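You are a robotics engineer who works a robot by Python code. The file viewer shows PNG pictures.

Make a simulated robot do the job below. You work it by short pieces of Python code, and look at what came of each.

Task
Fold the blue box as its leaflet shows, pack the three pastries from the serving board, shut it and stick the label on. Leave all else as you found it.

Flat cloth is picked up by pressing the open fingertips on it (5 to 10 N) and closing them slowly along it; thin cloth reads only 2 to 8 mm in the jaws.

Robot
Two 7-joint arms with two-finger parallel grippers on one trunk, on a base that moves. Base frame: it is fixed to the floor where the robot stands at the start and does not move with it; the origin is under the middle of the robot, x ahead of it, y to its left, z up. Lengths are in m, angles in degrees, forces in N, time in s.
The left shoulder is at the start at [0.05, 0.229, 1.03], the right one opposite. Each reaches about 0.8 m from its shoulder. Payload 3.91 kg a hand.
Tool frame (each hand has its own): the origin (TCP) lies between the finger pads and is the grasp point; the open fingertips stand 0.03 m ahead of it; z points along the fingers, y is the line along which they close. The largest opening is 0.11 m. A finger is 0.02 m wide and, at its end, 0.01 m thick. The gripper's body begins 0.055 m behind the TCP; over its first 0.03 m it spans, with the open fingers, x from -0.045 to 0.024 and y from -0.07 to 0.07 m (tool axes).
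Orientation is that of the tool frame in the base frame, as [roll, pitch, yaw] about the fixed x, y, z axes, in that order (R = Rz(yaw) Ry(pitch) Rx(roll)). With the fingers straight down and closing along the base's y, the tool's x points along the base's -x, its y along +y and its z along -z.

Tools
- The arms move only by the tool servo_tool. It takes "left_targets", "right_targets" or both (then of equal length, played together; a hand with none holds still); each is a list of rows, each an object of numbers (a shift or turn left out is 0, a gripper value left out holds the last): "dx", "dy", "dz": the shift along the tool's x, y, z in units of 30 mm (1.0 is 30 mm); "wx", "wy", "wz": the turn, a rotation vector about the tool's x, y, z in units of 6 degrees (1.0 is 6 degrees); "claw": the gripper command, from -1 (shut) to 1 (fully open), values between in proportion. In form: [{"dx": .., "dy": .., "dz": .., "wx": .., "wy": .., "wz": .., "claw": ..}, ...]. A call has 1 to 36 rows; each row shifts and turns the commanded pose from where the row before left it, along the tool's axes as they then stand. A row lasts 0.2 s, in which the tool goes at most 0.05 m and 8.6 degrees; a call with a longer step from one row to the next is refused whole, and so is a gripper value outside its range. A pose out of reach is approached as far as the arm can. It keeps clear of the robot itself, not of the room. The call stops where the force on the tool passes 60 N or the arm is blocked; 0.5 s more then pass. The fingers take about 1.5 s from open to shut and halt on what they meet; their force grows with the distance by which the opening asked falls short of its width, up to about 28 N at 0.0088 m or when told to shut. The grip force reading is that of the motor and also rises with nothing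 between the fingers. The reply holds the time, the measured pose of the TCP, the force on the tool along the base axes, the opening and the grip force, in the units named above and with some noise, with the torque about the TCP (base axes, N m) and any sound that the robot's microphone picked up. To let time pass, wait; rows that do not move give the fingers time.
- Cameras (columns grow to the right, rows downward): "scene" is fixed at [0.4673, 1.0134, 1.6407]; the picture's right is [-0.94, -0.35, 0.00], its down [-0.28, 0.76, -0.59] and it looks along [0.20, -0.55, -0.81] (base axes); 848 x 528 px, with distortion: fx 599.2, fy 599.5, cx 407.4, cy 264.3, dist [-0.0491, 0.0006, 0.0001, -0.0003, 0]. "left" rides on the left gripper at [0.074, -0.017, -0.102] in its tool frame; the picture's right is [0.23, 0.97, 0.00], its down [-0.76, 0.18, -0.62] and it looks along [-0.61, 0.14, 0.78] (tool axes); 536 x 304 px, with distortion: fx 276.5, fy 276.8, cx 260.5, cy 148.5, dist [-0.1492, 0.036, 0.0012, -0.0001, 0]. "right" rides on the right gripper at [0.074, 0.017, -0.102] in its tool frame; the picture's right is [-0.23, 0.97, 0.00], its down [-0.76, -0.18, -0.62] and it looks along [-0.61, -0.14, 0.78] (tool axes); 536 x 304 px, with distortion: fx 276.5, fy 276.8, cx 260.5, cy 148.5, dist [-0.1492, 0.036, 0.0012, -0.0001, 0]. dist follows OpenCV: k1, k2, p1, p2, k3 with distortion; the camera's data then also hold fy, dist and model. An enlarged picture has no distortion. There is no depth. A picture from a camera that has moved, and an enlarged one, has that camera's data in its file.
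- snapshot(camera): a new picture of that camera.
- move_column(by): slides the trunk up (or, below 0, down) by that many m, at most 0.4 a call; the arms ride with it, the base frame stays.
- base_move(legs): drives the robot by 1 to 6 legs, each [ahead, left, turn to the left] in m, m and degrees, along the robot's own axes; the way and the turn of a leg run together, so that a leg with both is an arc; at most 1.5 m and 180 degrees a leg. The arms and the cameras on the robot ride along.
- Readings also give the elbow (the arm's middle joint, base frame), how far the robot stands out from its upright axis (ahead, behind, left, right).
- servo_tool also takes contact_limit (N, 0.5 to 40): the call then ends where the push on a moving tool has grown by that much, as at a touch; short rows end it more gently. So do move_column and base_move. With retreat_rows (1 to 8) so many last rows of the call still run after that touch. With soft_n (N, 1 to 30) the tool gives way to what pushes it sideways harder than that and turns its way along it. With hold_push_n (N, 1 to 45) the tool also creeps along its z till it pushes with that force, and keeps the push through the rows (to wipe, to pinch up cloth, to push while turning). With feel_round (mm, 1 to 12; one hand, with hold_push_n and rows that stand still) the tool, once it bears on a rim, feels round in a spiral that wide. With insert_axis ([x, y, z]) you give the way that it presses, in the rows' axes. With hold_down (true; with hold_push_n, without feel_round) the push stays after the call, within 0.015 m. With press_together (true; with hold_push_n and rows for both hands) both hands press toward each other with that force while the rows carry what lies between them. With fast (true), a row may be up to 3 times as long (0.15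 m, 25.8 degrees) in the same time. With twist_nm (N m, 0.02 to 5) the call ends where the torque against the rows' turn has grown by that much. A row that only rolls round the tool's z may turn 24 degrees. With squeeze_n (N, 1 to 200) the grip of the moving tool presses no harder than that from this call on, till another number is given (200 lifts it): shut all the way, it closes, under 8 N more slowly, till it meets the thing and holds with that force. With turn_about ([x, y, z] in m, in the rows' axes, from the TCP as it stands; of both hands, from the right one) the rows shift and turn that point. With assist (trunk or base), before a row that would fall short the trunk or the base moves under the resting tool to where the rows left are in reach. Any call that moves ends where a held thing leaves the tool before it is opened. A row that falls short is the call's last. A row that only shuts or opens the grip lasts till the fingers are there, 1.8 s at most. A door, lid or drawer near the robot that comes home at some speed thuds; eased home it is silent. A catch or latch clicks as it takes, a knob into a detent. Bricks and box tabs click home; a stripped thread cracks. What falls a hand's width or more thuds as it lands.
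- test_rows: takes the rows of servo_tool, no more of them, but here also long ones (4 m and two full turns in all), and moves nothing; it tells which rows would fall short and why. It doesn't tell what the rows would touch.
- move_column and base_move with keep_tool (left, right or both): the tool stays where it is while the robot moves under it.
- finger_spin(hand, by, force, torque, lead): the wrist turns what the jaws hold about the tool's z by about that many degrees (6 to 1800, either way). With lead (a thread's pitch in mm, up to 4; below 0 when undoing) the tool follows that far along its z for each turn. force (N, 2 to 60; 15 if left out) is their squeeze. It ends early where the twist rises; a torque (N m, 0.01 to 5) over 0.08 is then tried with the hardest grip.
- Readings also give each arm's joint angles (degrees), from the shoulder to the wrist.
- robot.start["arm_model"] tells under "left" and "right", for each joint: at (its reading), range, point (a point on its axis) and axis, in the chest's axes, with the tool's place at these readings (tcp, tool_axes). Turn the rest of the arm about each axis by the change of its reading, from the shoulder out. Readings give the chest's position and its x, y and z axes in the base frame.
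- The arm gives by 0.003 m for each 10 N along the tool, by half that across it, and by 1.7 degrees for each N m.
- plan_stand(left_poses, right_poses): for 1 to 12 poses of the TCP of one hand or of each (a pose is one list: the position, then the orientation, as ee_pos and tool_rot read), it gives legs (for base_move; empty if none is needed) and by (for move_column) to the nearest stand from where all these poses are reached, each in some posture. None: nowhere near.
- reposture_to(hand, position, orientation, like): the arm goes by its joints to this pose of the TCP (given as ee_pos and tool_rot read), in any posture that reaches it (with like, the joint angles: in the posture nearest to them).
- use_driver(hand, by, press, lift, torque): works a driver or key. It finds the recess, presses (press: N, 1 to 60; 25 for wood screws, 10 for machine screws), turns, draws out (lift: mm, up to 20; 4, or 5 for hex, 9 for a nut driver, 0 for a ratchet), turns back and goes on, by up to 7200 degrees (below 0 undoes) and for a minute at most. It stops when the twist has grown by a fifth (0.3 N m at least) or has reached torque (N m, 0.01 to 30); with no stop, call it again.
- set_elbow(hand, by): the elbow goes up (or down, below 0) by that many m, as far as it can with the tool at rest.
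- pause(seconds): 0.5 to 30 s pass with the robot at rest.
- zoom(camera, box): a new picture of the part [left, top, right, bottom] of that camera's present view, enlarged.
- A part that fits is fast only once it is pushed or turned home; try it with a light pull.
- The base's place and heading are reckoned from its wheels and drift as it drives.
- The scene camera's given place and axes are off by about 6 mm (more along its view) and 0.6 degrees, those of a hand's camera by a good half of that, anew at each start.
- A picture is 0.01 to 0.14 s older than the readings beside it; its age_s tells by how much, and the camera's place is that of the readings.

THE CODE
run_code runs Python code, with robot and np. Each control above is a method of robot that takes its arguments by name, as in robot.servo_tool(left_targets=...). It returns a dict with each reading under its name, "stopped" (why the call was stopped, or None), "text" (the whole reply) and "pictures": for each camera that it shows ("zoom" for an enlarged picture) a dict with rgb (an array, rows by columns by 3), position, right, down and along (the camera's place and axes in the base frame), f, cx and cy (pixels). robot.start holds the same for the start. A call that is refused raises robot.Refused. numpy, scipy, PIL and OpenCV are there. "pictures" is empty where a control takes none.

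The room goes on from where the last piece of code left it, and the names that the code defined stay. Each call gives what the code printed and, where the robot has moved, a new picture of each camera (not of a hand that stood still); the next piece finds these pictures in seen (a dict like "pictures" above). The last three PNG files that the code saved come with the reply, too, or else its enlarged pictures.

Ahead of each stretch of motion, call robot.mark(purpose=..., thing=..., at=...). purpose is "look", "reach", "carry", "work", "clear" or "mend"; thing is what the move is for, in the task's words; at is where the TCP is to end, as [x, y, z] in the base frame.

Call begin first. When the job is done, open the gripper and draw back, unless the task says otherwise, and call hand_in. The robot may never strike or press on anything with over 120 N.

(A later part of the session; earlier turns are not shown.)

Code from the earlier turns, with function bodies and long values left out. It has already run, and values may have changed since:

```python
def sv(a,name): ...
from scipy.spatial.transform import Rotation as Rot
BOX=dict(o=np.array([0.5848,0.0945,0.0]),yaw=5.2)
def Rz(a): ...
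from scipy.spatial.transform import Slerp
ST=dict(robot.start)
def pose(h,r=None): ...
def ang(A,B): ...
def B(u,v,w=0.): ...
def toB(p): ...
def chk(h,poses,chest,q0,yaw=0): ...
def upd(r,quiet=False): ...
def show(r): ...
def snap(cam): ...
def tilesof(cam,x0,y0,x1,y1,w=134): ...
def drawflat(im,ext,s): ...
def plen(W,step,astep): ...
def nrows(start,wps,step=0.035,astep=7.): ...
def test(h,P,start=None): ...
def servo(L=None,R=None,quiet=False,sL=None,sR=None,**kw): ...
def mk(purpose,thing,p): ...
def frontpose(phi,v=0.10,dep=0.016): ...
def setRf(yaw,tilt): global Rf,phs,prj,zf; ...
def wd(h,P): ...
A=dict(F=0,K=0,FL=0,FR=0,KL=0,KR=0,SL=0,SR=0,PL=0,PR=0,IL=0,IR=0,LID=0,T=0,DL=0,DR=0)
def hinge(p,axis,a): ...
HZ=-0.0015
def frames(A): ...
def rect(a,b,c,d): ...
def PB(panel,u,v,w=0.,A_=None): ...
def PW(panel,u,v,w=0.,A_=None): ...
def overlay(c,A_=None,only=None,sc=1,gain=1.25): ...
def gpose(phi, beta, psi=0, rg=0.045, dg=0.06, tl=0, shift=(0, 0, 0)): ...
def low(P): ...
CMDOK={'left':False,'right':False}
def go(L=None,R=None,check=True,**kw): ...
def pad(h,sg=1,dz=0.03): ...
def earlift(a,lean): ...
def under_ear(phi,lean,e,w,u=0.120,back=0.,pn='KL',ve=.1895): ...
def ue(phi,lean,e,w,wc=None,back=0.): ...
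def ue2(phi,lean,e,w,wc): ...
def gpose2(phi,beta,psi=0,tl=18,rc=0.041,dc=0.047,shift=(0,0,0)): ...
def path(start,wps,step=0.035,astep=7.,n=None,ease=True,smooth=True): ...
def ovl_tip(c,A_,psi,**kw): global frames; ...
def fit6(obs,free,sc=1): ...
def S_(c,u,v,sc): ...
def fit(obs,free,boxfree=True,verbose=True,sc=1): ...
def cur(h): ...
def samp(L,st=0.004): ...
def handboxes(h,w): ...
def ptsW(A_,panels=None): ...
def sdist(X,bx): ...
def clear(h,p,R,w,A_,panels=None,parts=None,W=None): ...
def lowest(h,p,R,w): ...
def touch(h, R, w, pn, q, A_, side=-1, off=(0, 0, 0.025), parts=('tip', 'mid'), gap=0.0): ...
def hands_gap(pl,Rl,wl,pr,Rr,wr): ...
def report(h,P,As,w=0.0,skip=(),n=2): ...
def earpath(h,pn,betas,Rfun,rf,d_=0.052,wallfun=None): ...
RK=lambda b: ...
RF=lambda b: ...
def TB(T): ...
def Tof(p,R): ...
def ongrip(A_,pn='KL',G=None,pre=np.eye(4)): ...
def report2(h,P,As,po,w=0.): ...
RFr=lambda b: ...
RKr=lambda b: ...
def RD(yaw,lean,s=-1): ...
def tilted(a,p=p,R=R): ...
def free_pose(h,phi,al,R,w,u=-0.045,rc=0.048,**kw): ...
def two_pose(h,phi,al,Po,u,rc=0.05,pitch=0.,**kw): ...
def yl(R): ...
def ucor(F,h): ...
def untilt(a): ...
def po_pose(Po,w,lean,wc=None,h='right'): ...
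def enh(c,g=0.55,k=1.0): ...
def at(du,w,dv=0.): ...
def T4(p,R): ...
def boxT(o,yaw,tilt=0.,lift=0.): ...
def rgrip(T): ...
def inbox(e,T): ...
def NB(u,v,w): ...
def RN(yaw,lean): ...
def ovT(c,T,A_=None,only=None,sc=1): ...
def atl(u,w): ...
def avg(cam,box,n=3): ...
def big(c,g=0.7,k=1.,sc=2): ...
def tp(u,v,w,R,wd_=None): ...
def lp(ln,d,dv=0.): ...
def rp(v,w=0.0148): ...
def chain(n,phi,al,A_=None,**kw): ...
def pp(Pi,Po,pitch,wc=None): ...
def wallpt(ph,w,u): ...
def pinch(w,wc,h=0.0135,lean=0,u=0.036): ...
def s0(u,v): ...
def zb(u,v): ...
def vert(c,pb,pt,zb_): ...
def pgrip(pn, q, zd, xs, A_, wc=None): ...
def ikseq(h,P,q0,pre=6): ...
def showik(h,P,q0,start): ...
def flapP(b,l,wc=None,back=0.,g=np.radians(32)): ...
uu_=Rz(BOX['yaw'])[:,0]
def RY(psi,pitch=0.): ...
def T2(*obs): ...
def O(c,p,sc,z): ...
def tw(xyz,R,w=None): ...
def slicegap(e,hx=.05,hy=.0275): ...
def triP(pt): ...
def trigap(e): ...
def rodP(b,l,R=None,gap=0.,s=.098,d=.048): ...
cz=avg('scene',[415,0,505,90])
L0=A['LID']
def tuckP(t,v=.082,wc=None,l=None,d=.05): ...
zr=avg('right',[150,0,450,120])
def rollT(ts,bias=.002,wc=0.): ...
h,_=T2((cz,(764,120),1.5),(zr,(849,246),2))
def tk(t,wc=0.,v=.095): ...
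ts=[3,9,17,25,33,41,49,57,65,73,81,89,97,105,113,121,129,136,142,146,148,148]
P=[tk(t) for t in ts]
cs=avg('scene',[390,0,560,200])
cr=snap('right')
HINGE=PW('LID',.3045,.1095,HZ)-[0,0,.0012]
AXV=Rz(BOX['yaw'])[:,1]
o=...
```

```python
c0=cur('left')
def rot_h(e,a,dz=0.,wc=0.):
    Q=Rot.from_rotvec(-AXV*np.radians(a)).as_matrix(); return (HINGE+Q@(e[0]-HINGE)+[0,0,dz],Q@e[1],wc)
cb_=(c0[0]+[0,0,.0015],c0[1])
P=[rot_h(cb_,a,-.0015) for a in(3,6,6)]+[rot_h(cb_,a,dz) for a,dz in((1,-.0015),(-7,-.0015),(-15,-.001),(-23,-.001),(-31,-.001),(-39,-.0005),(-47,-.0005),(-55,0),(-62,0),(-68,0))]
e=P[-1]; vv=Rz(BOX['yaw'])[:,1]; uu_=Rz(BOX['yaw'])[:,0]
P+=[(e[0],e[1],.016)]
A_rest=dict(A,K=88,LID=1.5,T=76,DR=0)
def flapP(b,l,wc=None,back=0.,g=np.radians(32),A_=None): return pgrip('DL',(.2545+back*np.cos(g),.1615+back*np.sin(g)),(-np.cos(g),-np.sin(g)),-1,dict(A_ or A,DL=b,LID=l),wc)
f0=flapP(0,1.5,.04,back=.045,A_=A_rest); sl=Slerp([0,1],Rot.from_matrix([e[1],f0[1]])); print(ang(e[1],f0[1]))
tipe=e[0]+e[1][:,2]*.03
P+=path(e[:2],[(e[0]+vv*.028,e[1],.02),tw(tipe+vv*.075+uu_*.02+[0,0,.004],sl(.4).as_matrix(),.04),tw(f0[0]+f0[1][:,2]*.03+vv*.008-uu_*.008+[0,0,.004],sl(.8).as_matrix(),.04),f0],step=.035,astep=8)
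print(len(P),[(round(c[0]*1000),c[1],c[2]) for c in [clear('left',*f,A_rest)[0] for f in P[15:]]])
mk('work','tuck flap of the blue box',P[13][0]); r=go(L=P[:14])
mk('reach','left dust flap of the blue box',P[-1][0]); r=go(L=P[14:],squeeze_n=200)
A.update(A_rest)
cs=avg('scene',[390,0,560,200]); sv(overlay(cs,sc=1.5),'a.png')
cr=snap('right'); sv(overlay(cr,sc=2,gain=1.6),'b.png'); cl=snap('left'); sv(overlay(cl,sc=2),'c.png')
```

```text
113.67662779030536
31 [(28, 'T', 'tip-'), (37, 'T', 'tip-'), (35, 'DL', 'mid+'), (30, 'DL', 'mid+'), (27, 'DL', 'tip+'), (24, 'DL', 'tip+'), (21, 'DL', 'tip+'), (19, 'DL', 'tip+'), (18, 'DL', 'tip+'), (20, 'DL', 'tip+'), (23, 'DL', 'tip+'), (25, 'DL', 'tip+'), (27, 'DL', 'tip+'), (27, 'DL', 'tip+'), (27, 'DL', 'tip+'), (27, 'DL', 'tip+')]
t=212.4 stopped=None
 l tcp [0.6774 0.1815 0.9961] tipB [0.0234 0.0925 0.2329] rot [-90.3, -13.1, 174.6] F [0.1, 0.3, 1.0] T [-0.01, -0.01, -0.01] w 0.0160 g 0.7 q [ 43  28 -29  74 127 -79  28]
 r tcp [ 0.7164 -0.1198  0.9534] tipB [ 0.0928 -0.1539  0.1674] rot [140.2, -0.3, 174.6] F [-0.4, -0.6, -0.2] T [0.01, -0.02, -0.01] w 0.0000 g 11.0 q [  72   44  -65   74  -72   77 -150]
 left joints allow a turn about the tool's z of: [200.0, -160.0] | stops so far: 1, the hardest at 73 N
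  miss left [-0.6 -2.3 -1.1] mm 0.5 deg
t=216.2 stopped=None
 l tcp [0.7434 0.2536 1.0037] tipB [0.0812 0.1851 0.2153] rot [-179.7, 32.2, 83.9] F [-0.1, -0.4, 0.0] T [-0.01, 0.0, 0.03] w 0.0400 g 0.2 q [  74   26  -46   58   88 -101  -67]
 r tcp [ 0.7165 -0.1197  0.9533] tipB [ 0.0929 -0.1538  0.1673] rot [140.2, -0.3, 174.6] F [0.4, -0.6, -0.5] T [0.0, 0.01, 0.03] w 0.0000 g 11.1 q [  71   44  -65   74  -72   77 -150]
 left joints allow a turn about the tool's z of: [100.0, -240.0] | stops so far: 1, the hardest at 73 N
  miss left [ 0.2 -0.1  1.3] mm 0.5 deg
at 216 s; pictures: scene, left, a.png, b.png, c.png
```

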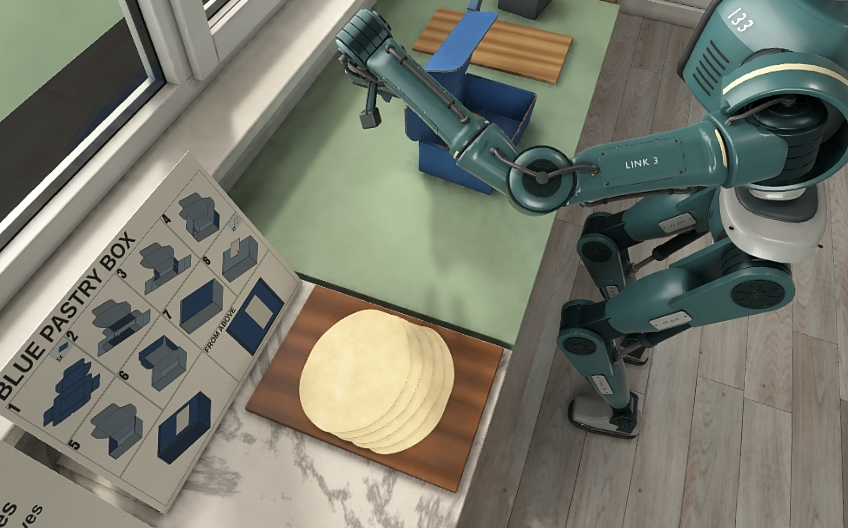

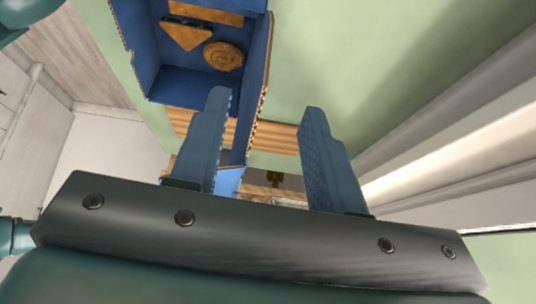

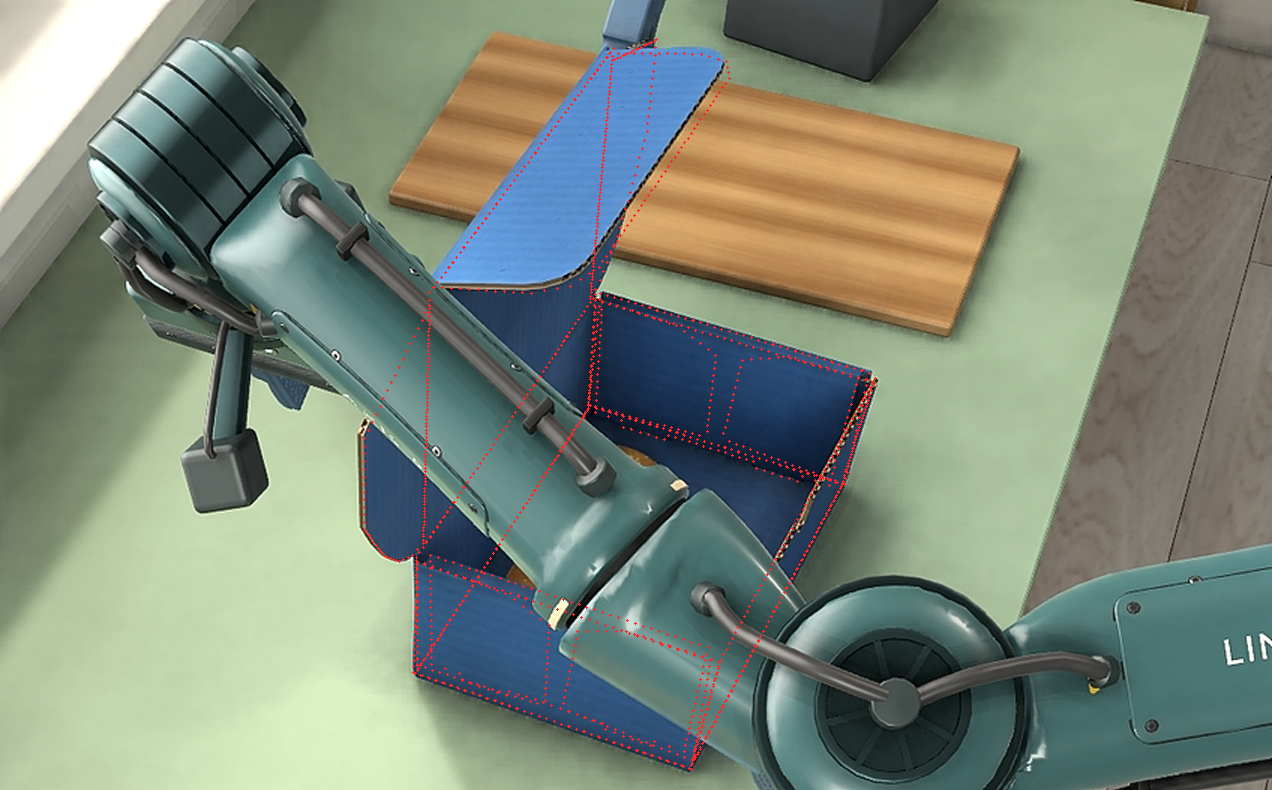

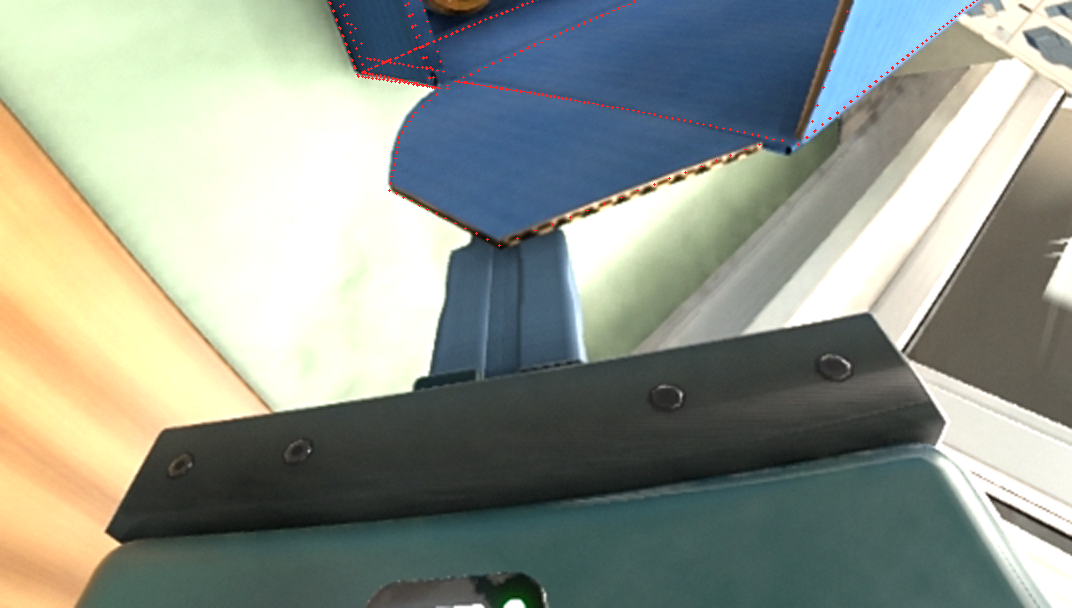

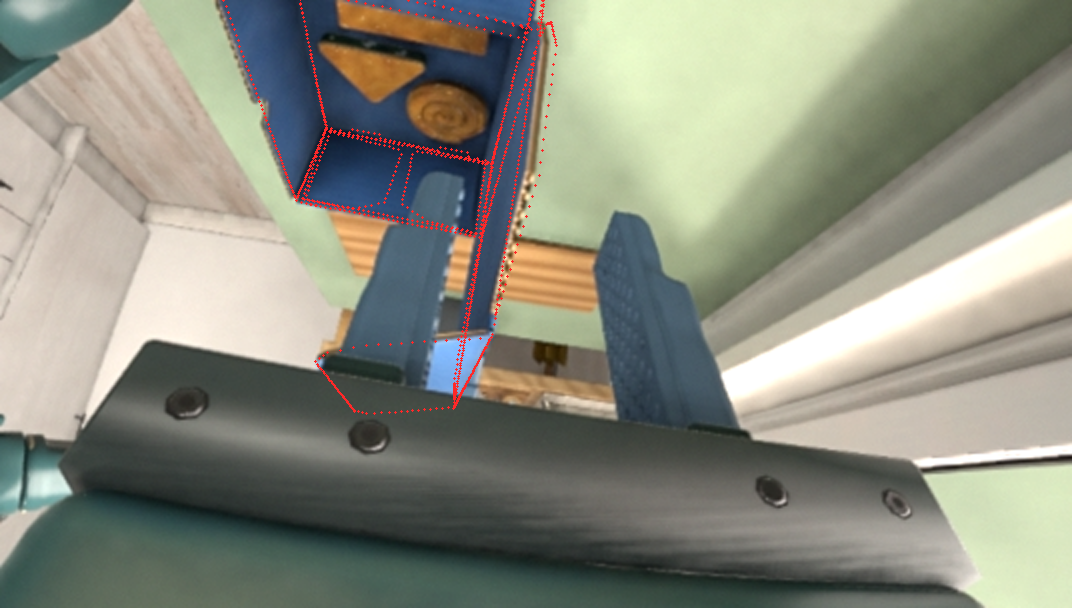

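```python
o=[S_(cs,*p_,1.5)+(pn,q) for p_,pn,q in [((724,66),'T',(.376,-.082,HZ)),((361,527),'DL',(.22,.1775,HZ)),((363,428),'DL',(.273,.1775,HZ)),((413,674),'base',(.078,.1215,-.002)),((691,768),'base',(-.078,.1215,-.002)),((868,372),'SR',(-.078,-.1975,-.002))]]
o+=[S_(cr,*p_,2)+(pn,q) for p_,pn,q in [((356,74),'base',(.078,-.1215,-.002)),((434,78),'K',(.1545,-.118,HZ)),((788,149),'LID',(.3045,-.1095,HZ)),((500,243),'DR',(.273,-.1775,HZ)),((391,188),'DR',(.22,-.1775,HZ))]]
o+=[S_(cl,*p_,2)+(pn,q) for p_,pn,q in [((529,178),'DL',(.273,.1775,HZ)),((491,332),'LID',(.3045,.1095,HZ)),((297,200),'F',(-.154,-.118,HZ))]]
fit(o,['K','LID','T','DL','DR']); print(clear('right',*pose('right'),0.,A)[:2])
def rodP(b,l,R=None,gap=0.,s=.098,d=.048,K=None):
    A_=dict(A,DR=b,LID=l,K=K or A['K']); R=RD(0,40) if R is None else R
    return (touch('right',R,0.,'DR',(.1545+s,-(.1095+d),HZ),A_,off=(0,0,0.024),gap=gap),R,0.),A_
L0=A['LID']; K0=A['K']
ST_=[(b,L0,K0) for b in(3,9,16,23,30,37,44,51,58,65,72,79,86,92,96,97)]+[(97,L0+l,K0+k) for l,k in((2,1),(7,2),(13,2),(19,2),(25,2),(30,2),(34,2),(36,2))]
PLf=[flapP(b,l,0.,A_=dict(A,K=k)) for b,l,k in ST_]; PRf=[rodP(b,l,K=k)[0] for b,l,k in ST_]
for i in(0,4,8,12,15,18,21,23):
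    b,l,k=ST_[i]; A_=dict(A,DL=b,DR=b,LID=l,K=k)
    print(b,round(180-l-k),[(round(c[0]*1000),c[1],c[2]) for c in clear('left',PLf[i][0],PLf[i][1],.003,A_) if c[1]!='DL'][:2],[(round(c[0]*1000),c[1],c[2]) for c in clear('right',*PRf[i],A_) if c[1]!='DR'][:1],hands_gap(*PLf[i],*PRf[i])[0])
test('left',[flapP(0,L0)]+PLf+[flapP(97,L0+36,back=.035,A_=dict(A,K=K0+2))]); test('right',PRf); print(wd('left',PLf)[-3:])
```

```text
box [0.6417 0.0615 0.    ] -5.75 {'K': 91.6, 'LID': -4.0, 'T': 73.3, 'DL': -3.1, 'DR': -0.8} res mm [ 0.9 -0.1  1.   0.7 -1.7  3.7  0.  -0.1  0.1  0.9  0.4 -0.6  0.   2.2  0.5  0.4  2.3 -0.4 -0.3  1.2 -1.2 -0.3  5.4 -0.5  0.5  0.8 -0.3  0.1]
[(np.float64(0.0001), 'DR', 'mid+'), (np.float64(0.0001), 'DR', 'mid-')]
3 92 [(42, 'LID', 'tip+'), (42, 'LID', 'tip-')] [(36, 'LID', 'tip+')] 0.3
30 92 [(42, 'LID', 'tip+'), (42, 'LID', 'tip-')] [(36, 'LID', 'tip+')] 0.29
58 92 [(33, 'T', 'rail'), (35, 'T', 'fb-')] [(34, 'LID', 'tip+')] 0.254
86 92 [(13, 'T', 'fb-'), (16, 'T', 'rail')] [(36, 'LID', 'tip+')] 0.186
97 92 [(7, 'T', 'fb-'), (10, 'T', 'rail')] [(33, 'T', 'fb+')] 0.159
97 77 [(7, 'T', 'fb-'), (10, 'T', 'rail')] [(34, 'T', 'fb+')] 0.161
97 60 [(7, 'T', 'fb-'), (10, 'T', 'rail')] [(28, 'LID', 'mid+')] 0.161
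97 54 [(7, 'T', 'fb-'), (10, 'T', 'rail')] [(26, 'LID', 'mid+')] 0.161
left 26 every row is in reach
right 24 every row is in reach
[0.297 0.298 0.3  ]
at 216 s; pictures: scene
```

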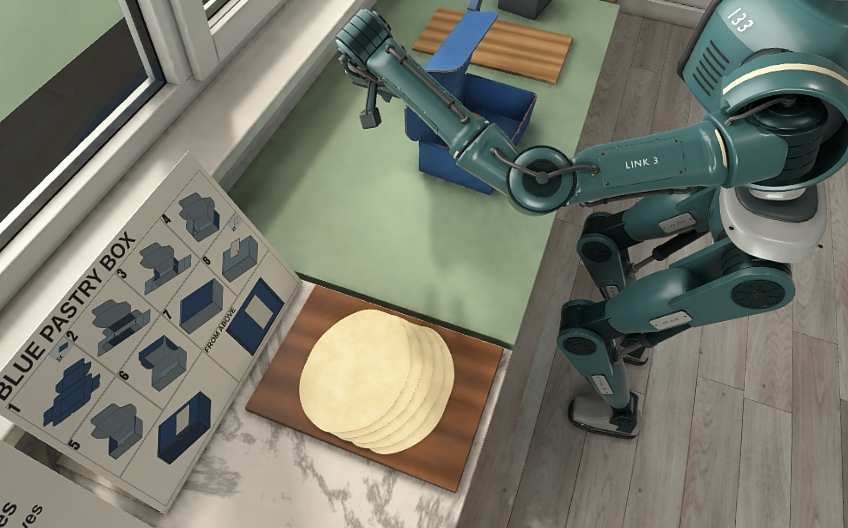

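```python
zr=avg('right',[165,0,300,70],4); sv(overlay(zr,sc=2,gain=2,only=['K','LID','SR','DR']),'a.png')
zl=avg('left',[220,0,320,60],4); sv(overlay(zl,sc=2,gain=1.6,only=['K','LID','SL','DL']),'b.png')
```

```text
at 216 s; pictures: a.png, b.png
```

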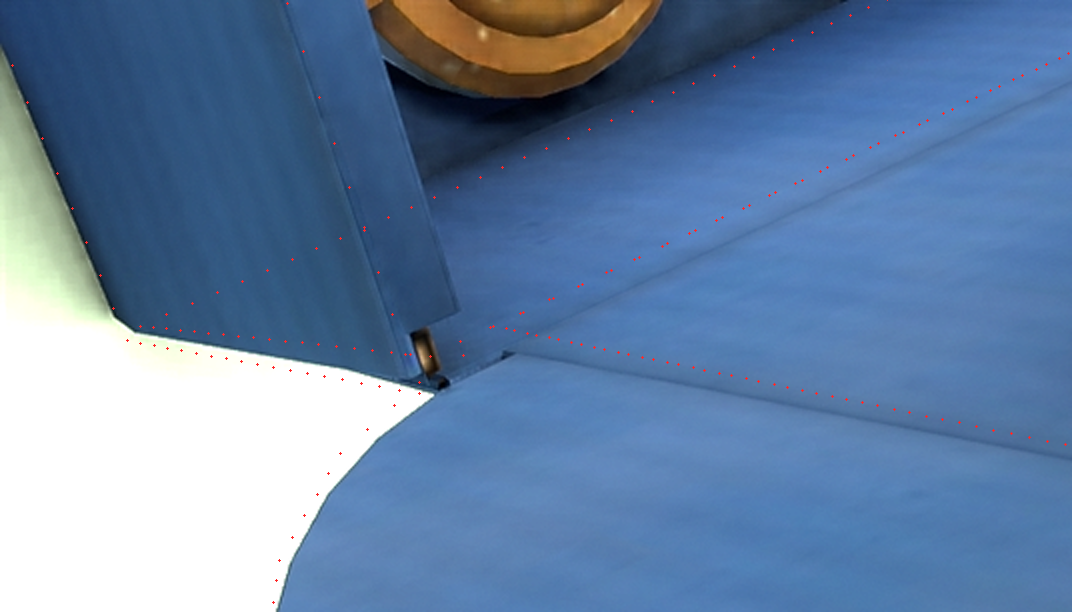

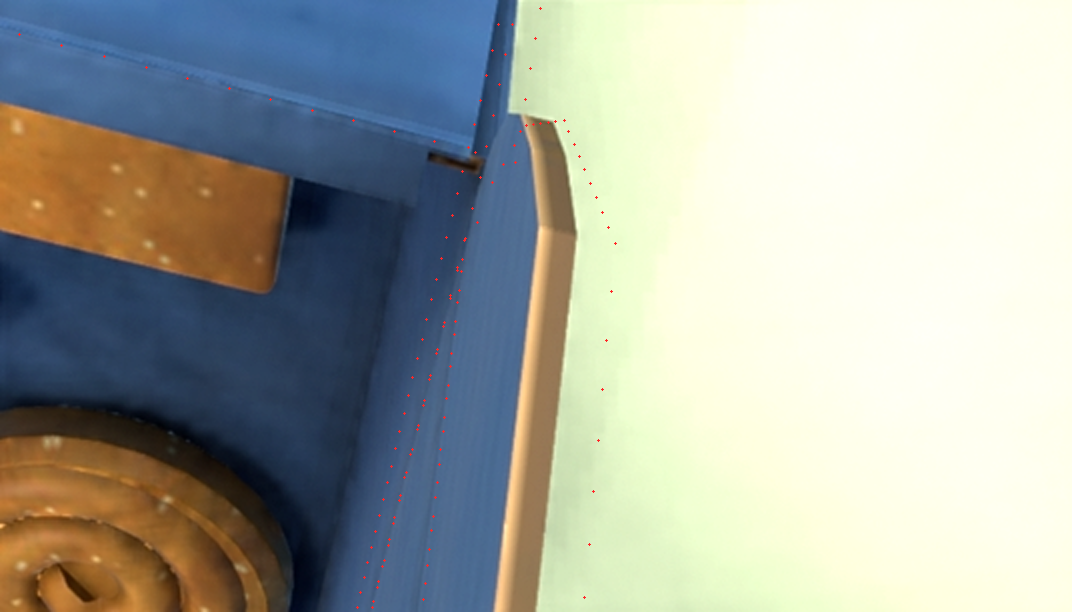

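```python
o=[S_(cs,*p_,1.5)+(pn,q) for p_,pn,q in [((724,66),'T',(.376,-.082,HZ)),((361,527),'DL',(.22,.1775,HZ)),((413,674),'base',(.078,.1215,-.002)),((691,768),'base',(-.078,.1215,-.002)),((868,372),'SR',(-.078,-.1975,-.002))]]
o+=[S_(cr,*p_,2)+(pn,q) for p_,pn,q in [((788,149),'LID',(.3045,-.1095,HZ)),((500,243),'DR',(.273,-.1775,HZ)),((391,188),'DR',(.22,-.1775,HZ))]]
o+=[S_(zr,*p_,2)+(pn,q) for p_,pn,q in [((440,383),'K',(.1545,-.118,HZ)),((406,380),'SR',(.078,-.1975,-.002)),((125,325),'base',(.078,-.1215,-.002))]]
o+=[S_(zl,*p_,2)+(pn,q) for p_,pn,q in [((557,233),'DL',(.22,.1775,HZ)),((474,148),'SL',(.078,.1975,-.002))]]
o+=[S_(cl,*p_,2)+(pn,q) for p_,pn,q in [((491,332),'LID',(.3045,.1095,HZ)),((297,200),'F',(-.154,-.118,HZ))]]
A.update(K=87.5,LID=1,DL=0); fit(o,['K','LID','T','DL','DR']); L0=A['LID']; K0=A['K']; b0=A['DL']
CMDOK['left']=False
P=[flapP(b0,L0,.04,back=.034),flapP(b0,L0,.03,back=.015),flapP(b0,L0,.018,back=.003),flapP(b0,L0,.008),flapP(b0,L0,0.),flapP(b0,L0,0.)]
mk('reach','left dust flap of the blue box',P[-1][0]); r=go(L=P,squeeze_n=200)
cl=snap('left'); sv(overlay(cl,sc=2),'c.png'); cr=snap('right'); sv(overlay(cr,sc=2,gain=1.6),'b.png')
```

```text
box [0.6413 0.0621 0.    ] -5.67 {'K': 89.0, 'LID': -0.4, 'T': 72.2, 'DL': -2.2, 'DR': 0.6} res mm [ 0.4 -0.1  0.4  0.9  0.4  0.5  0.6  1.4  0.6 -0.3  2.7 -0.4  0.1  0.4 -0.5 -0.2  0.5 -0.   1.4  1.1 -0.5  2.   5.1  0.4  4.2  0.4  0.6  0.8 -0.7 -0.2]
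t=218.1 stopped=None
 l tcp [0.7444 0.2306 0.9632] tipB [0.0848 0.1621 0.1747] rot [-178.4, 31.9, 83.1] F [-0.1, -0.9, -0.5] T [0.03, 0.08, 0.0] w 0.0022 g 27.7 q [ 71  24 -48  57  87 -98 -69]
 r tcp [ 0.7165 -0.1198  0.9533] tipB [ 0.0926 -0.1543  0.1673] rot [140.2, -0.3, 174.6] F [0.1, -1.0, -0.2] T [0.01, -0.03, 0.0] w 0.0000 g 11.6 q [  71   44  -65   74  -72   77 -150]
 left joints allow a turn about the tool's z of: [100.0, -240.0] | stops so far: 1, the hardest at 73 N
  miss left [ 2.   0.5 -1. ] mm 0.2 deg
at 218 s; pictures: scene, left, c.png, b.png
```

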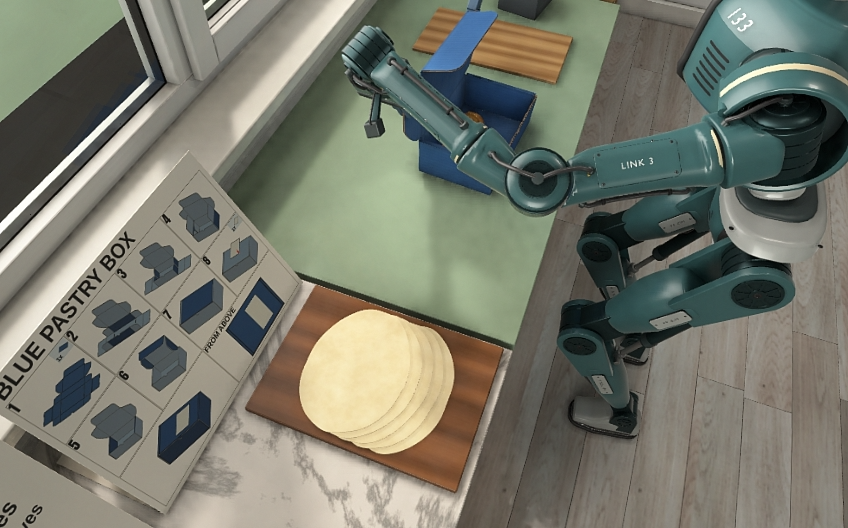

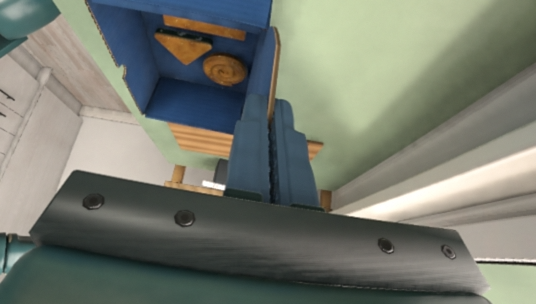

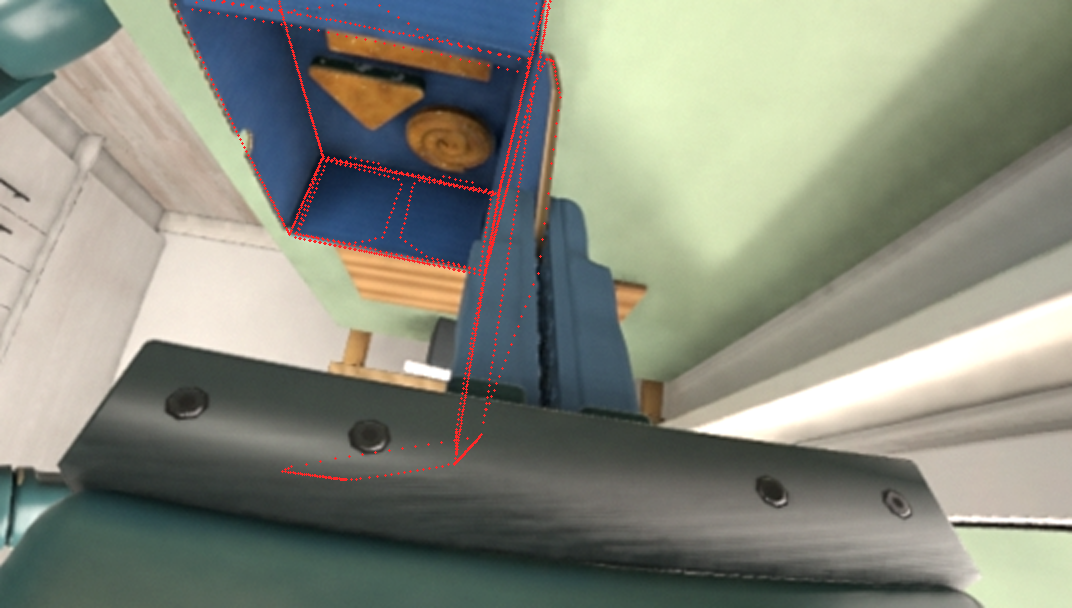

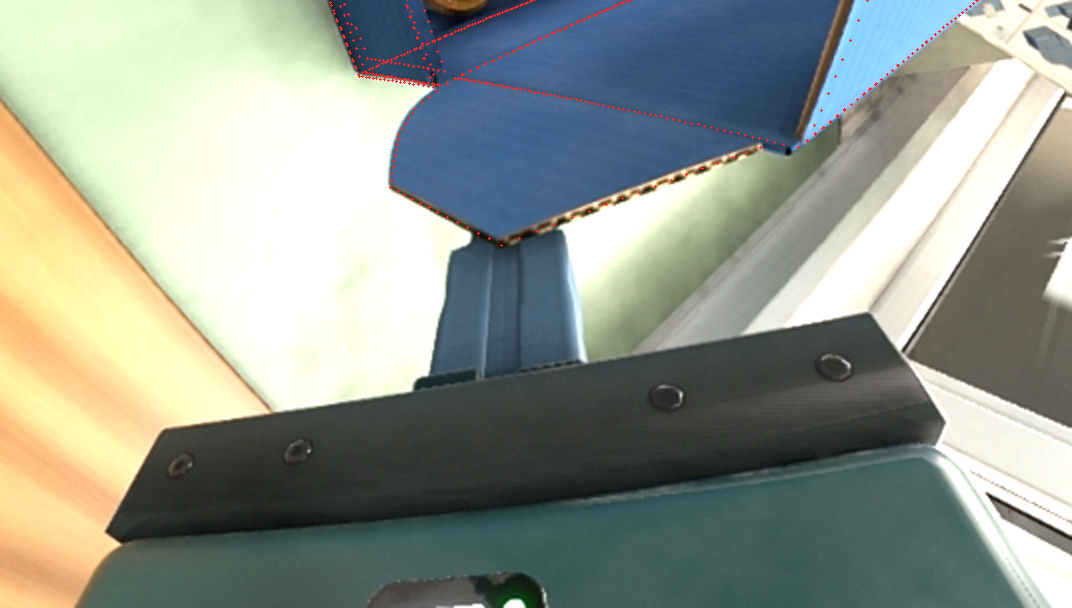

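```python
ST_=[(b,L0,K0) for b in(2,8,15,22,29,36,43,50,57,64,71,78,85,91,95,97,97)]
def Lf(b,l,k,dz=-.0015):
    e=flapP(b,l,0.,A_=dict(A,K=k)); return (e[0]+[0,0,dz],e[1],0.)
PLf=[Lf(*s) for s in ST_]; PRf=[rodP(b,l,K=k)[0] for b,l,k in ST_]
CMDOK['left']=False; CMDOK['right']=False
mk('work','dust flaps of the blue box',PLf[-1][0]); r=go(L=PLf,R=PRf)
A.update(DL=97,DR=97)
cs=avg('scene',[390,0,560,200]); sv(overlay(cs,sc=1.5),'a.png')
cr=snap('right'); sv(overlay(cr,sc=2,gain=1.6),'b.png'); cl=snap('left'); sv(overlay(cl,sc=2),'c.png')
```

```text
t=221.7 stopped=None
 l tcp [0.6631 0.1617 0.9661] tipB [0.027  0.1034 0.1773] rot [179.6, 30.6, -178.7] F [0.2, 0.9, -0.5] T [0.23, -0.1, -0.06] w 0.0022 g 27.5 q [  61   22  -56  108   38 -106   62]
 r tcp [ 0.6592 -0.0713  0.9563] tipB [ 0.031  -0.1116  0.1703] rot [140.0, 0.1, 174.6] F [-0.3, -0.1, 0.1] T [0.0, -0.01, 0.0] w 0.0000 g 11.3 q [  69   50  -66   94  -75   70 -137]
 left joints allow a turn about the tool's z of: [260.0, -130.0] | right joints allow a turn about the tool's z of: [340.0, -30.0] | stops so far: 1, the hardest at 73 N
  miss left [-2.3  0.3  1.7] mm 0.2 deg
  miss right [-0.5  1.  -0.2] mm 0.3 deg
at 222 s; pictures: scene, right, left, a.png, b.png, c.png
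```

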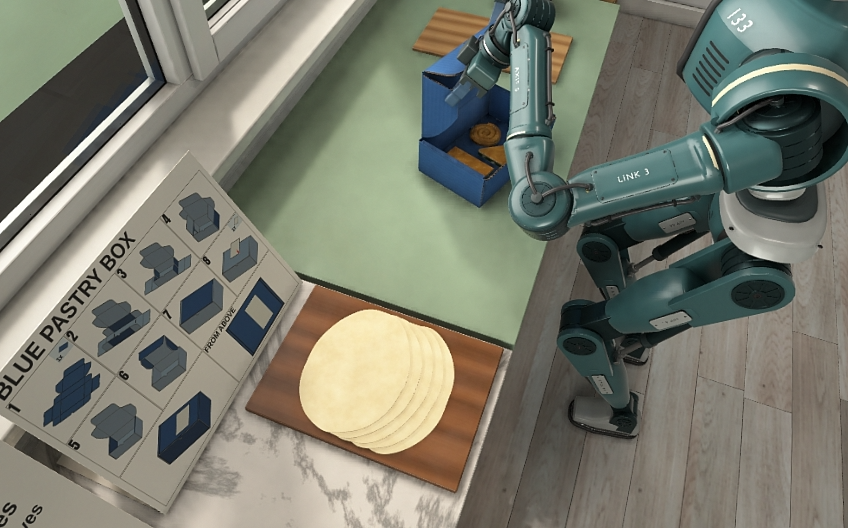

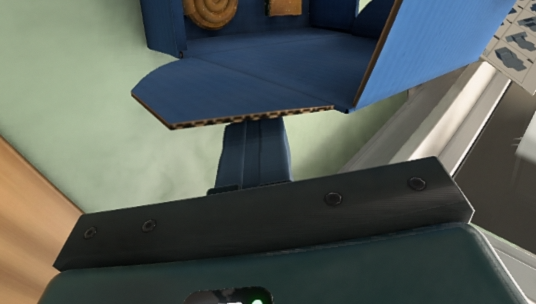

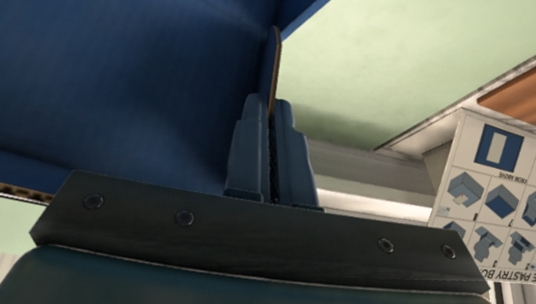

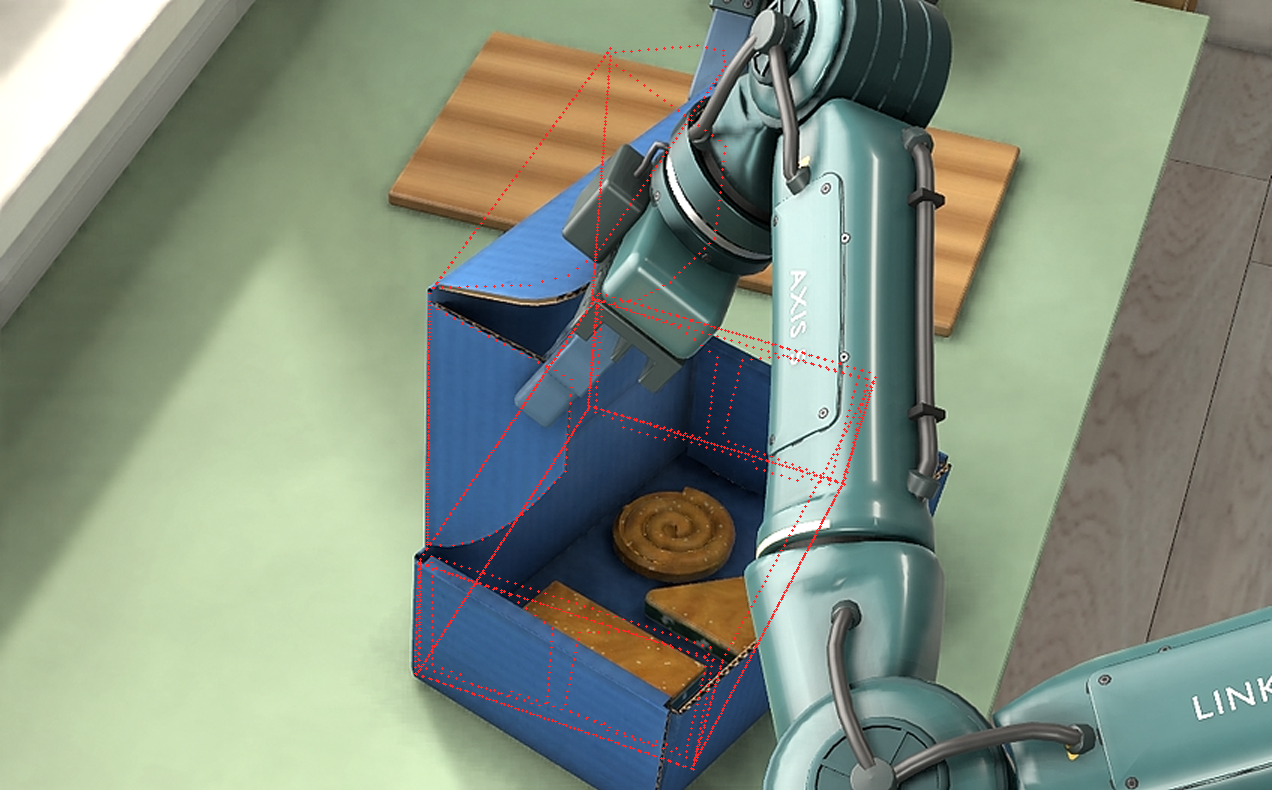

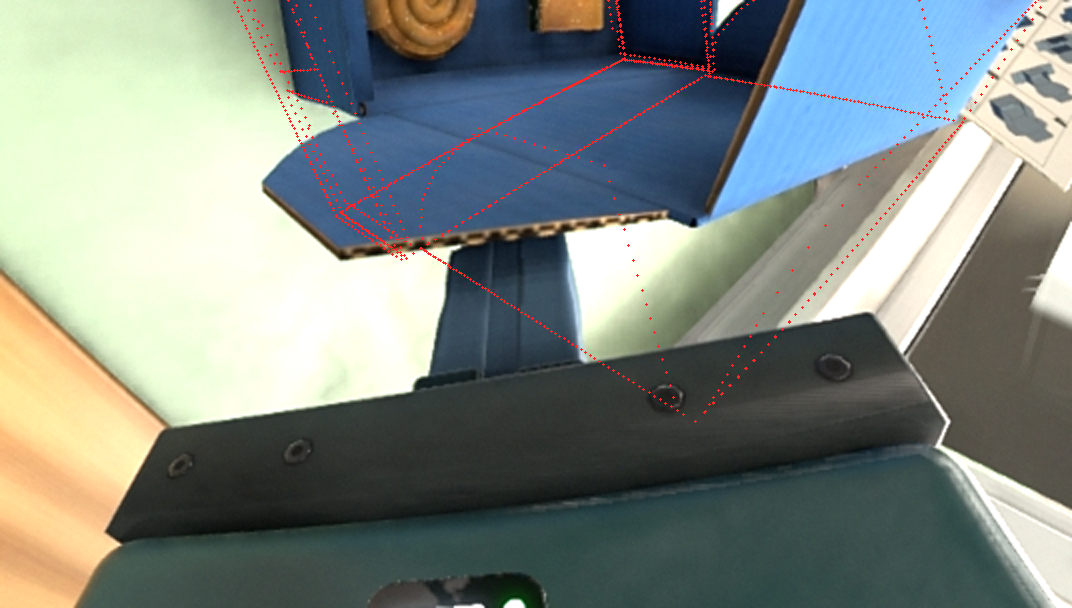

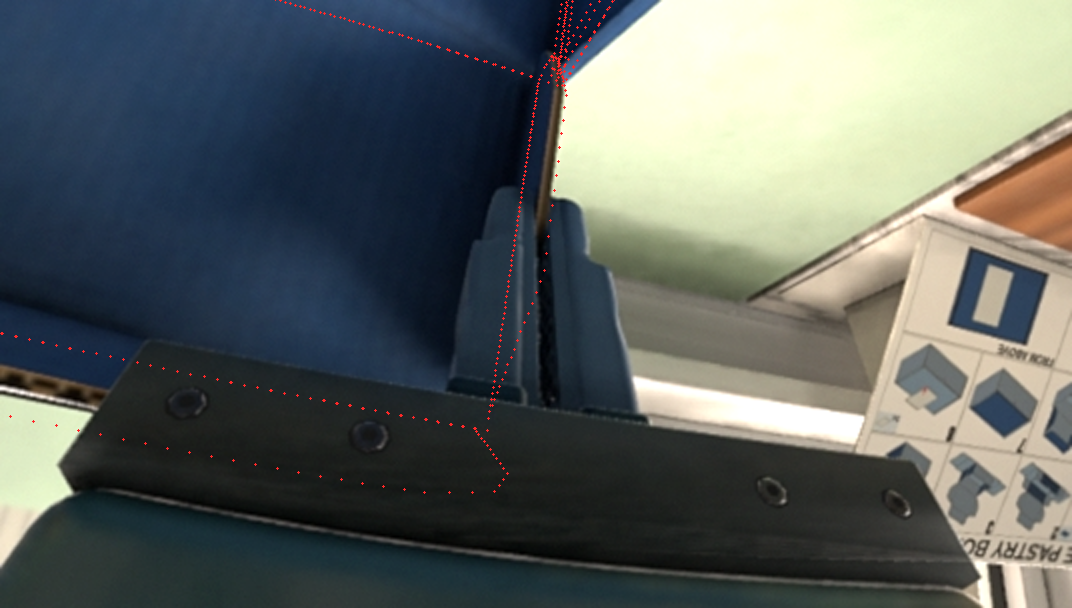

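```python
hl=PW('LID',.23,.1095,HZ); Q=Rz(-17); BOX['o']=np.array([*(hl+Q@(B(0,0,0)-hl))[:2],0.]); BOX['yaw']-=17; A.update(DL=114,DR=8)
o=[S_(cs,*p_,1.5)+(pn,q) for p_,pn,q in [((413,675),'base',(.078,.1215,-.002)),((669,708),'SL',(-.078,.1975,-.002)),((948,465),'F',(-.154,-.118,HZ)),((431,290),'LID',(.3045,.1095,HZ)),((565,470),'DL',(.22,.1775,HZ))]]
o+=[S_(cr,*p_,2)+(pn,q) for p_,pn,q in [((362,110),'K',(.1545,-.118,HZ)),((693,222),'LID',(.3045,-.1095,HZ)),((343,255),'DR',(.273,-.1775,HZ)),((264,187),'DR',(.22,-.1775,HZ)),((292,93),'base',(.078,-.1215,-.002))]]
o+=[S_(cl,*p_,2)+(pn,q) for p_,pn,q in [((558,88),'DL',(.22,.1775,HZ))]]
fit(o,['K','LID','DL','DR'])
cs=avg('scene',[390,20,580,230]); sv(overlay(cs,sc=1.5),'a.png'); sv(overlay(cr,sc=2,gain=1.6),'b.png')
print(clear('right',*pose('right'),0.,A)[:3]); Tl=np.linalg.inv(T4(B(0,0,0),Rz(BOX['yaw']))@frames(A)['DL'])@T4(*pose('left')); print(Tl.round(3), Tl@[0,0,.0298,1])
```

```text
box [0.613  0.0911 0.    ] -22.07 {'K': 88.5, 'LID': -0.8, 'DL': 114.2, 'DR': -0.5} res mm [ 0.6 -0.6 -0.8  3.5  3.6  3.1  0.4  0.2  2.4 -0.9  1.4  0.6  2.3  0.  -1.   0.6 -1.3 -0.2  1.4  0.5  0.5  0.9]
[(np.float64(0.0023), 'DR', 'tip+'), (np.float64(0.0023), 'LID', 'tip+'), (np.float64(0.0042), 'DR', 'mid+')]
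[[-0.541 -0.01  -0.841  0.279]
 [ 0.841 -0.01  -0.541  0.179]
 [-0.003 -1.     0.014 -0.005]
 [ 0.     0.     0.     1.   ]] [ 0.2541  0.1624 -0.0043  1.    ]
at 222 s; pictures: a.png, b.png
```

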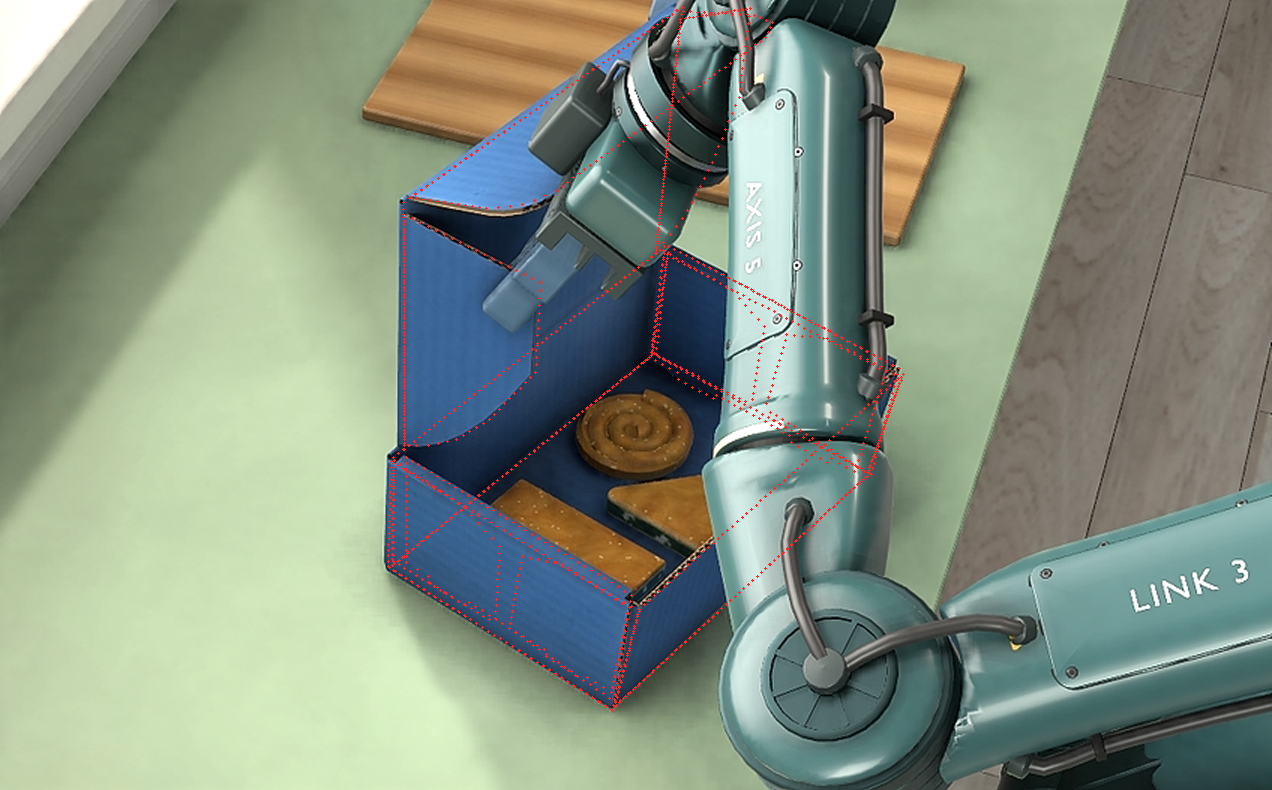

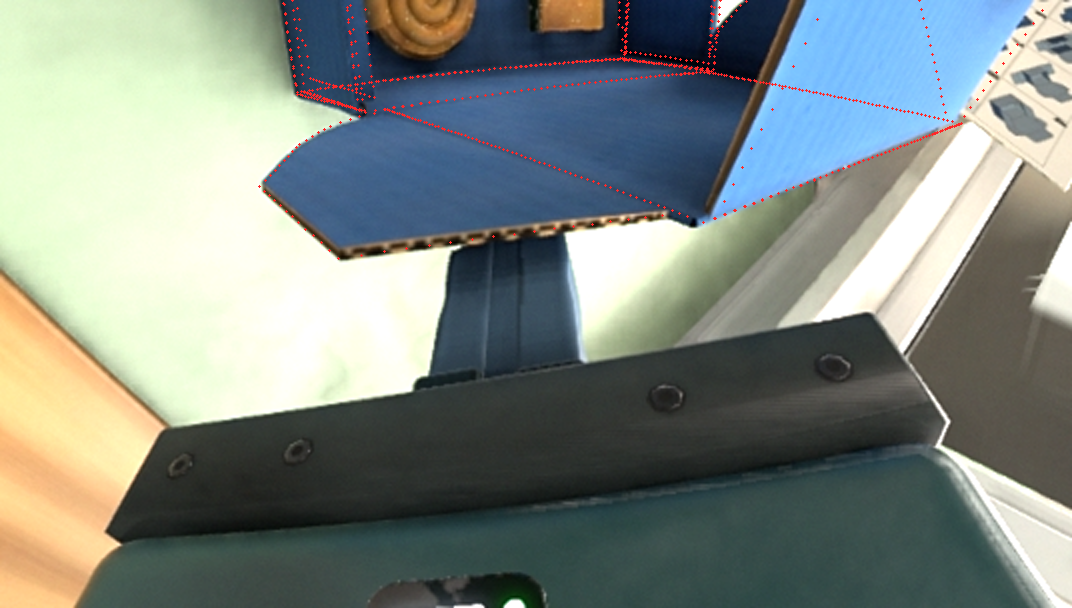

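```python
L0=A['LID']; K0=A['K']; uu_=Rz(BOX['yaw'])[:,0]; vv=Rz(BOX['yaw'])[:,1]
def TP(pn,A_): return T4(B(0,0,0),Rz(BOX['yaw']))@frames(A_)[pn]
GL=np.linalg.inv(TP('DL',A))@T4(*pose('left'))
def Lg(b,l,k,dz=0.,roll=0.,wc=0.):
    G=TP('DL',dict(A,DL=b,LID=l,K=k))@GL; R=G[:3,:3]; tip=G[:3,3]+R[:,2]*.02+[0,0,dz]
    R=Rot.from_rotvec(uu_*np.radians(roll)).as_matrix()@R; return (tip-R[:,2]*.02,R,wc)
PL=[Lg(112,L0,K0,-.002,.7),Lg(107,L0,K0,-.0035,1.5),Lg(102,L0,K0,-.004,2),Lg(98,L0,K0,-.004,2),Lg(97,L0,K0,-.004,2),Lg(97,L0,K0,-.004,2),Lg(97,L0,K0,-.004,2)]
e0=rodP(0,L0,gap=.002,d=.05)[0]; p,R=pose('right')
PR=[(p,R,0.)]+path((p,R),[(p+uu_*.006-vv*.006,Slerp([0,1],Rot.from_matrix([R,e0[1]]))(.2).as_matrix(),0.),e0],n=5)
print([[(round(c[0]*1000),c[1],c[2]) for c in clear('right',*e,A)[:1]] for e in PR])
CMDOK['left']=False; CMDOK['right']=False
mk('mend','right dust flap of the blue box',PR[-1][0]); r=go(L=PL,R=PR); A.update(DL=97)
cs=avg('scene',[390,20,580,230]); sv(overlay(cs,sc=1.5),'a.png'); cr=snap('right'); sv(overlay(cr,sc=2,gain=1.6),'b.png')
```

```text
[[(2, 'DR', 'tip+')], [(8, 'DR', 'tip+')], [(12, 'DR', 'tip+')], [(12, 'DR', 'mid+')], [(6, 'DR', 'mid+')], [(2, 'DR', 'mid+')]]
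t=223.5 stopped=None
 l tcp [0.6651 0.1804 0.9644] tipB [0.0302 0.1044 0.1758] rot [178.9, 31.3, 163.5] F [-2.6, 0.6, 6.7] T [-0.21, -0.01, -0.02] w 0.0022 g 28.2 q [ 59  30 -54 111  45 -96  45]
 r tcp [ 0.637  -0.1078  0.9548] tipB [ 0.097  -0.156   0.1689] rot [139.9, -0.1, 157.8] F [-0.1, -0.2, 0.7] T [-0.01, 0.01, 0.01] w 0.0000 g 11.3 q [  66   61  -65  108  -82   60 -118]
 left joints allow a turn about the tool's z of: [240.0, -180.0] | right joints allow a turn about the tool's z of: [290.0, -50.0] | stops so far: 1, the hardest at 73 N
  miss left [-1.1 -1.1  2.2] mm 1.0 deg
  miss right [-0.8 -0.1  0.1] mm 0.2 deg
at 223 s; pictures: scene, right, left, a.png, b.png
```

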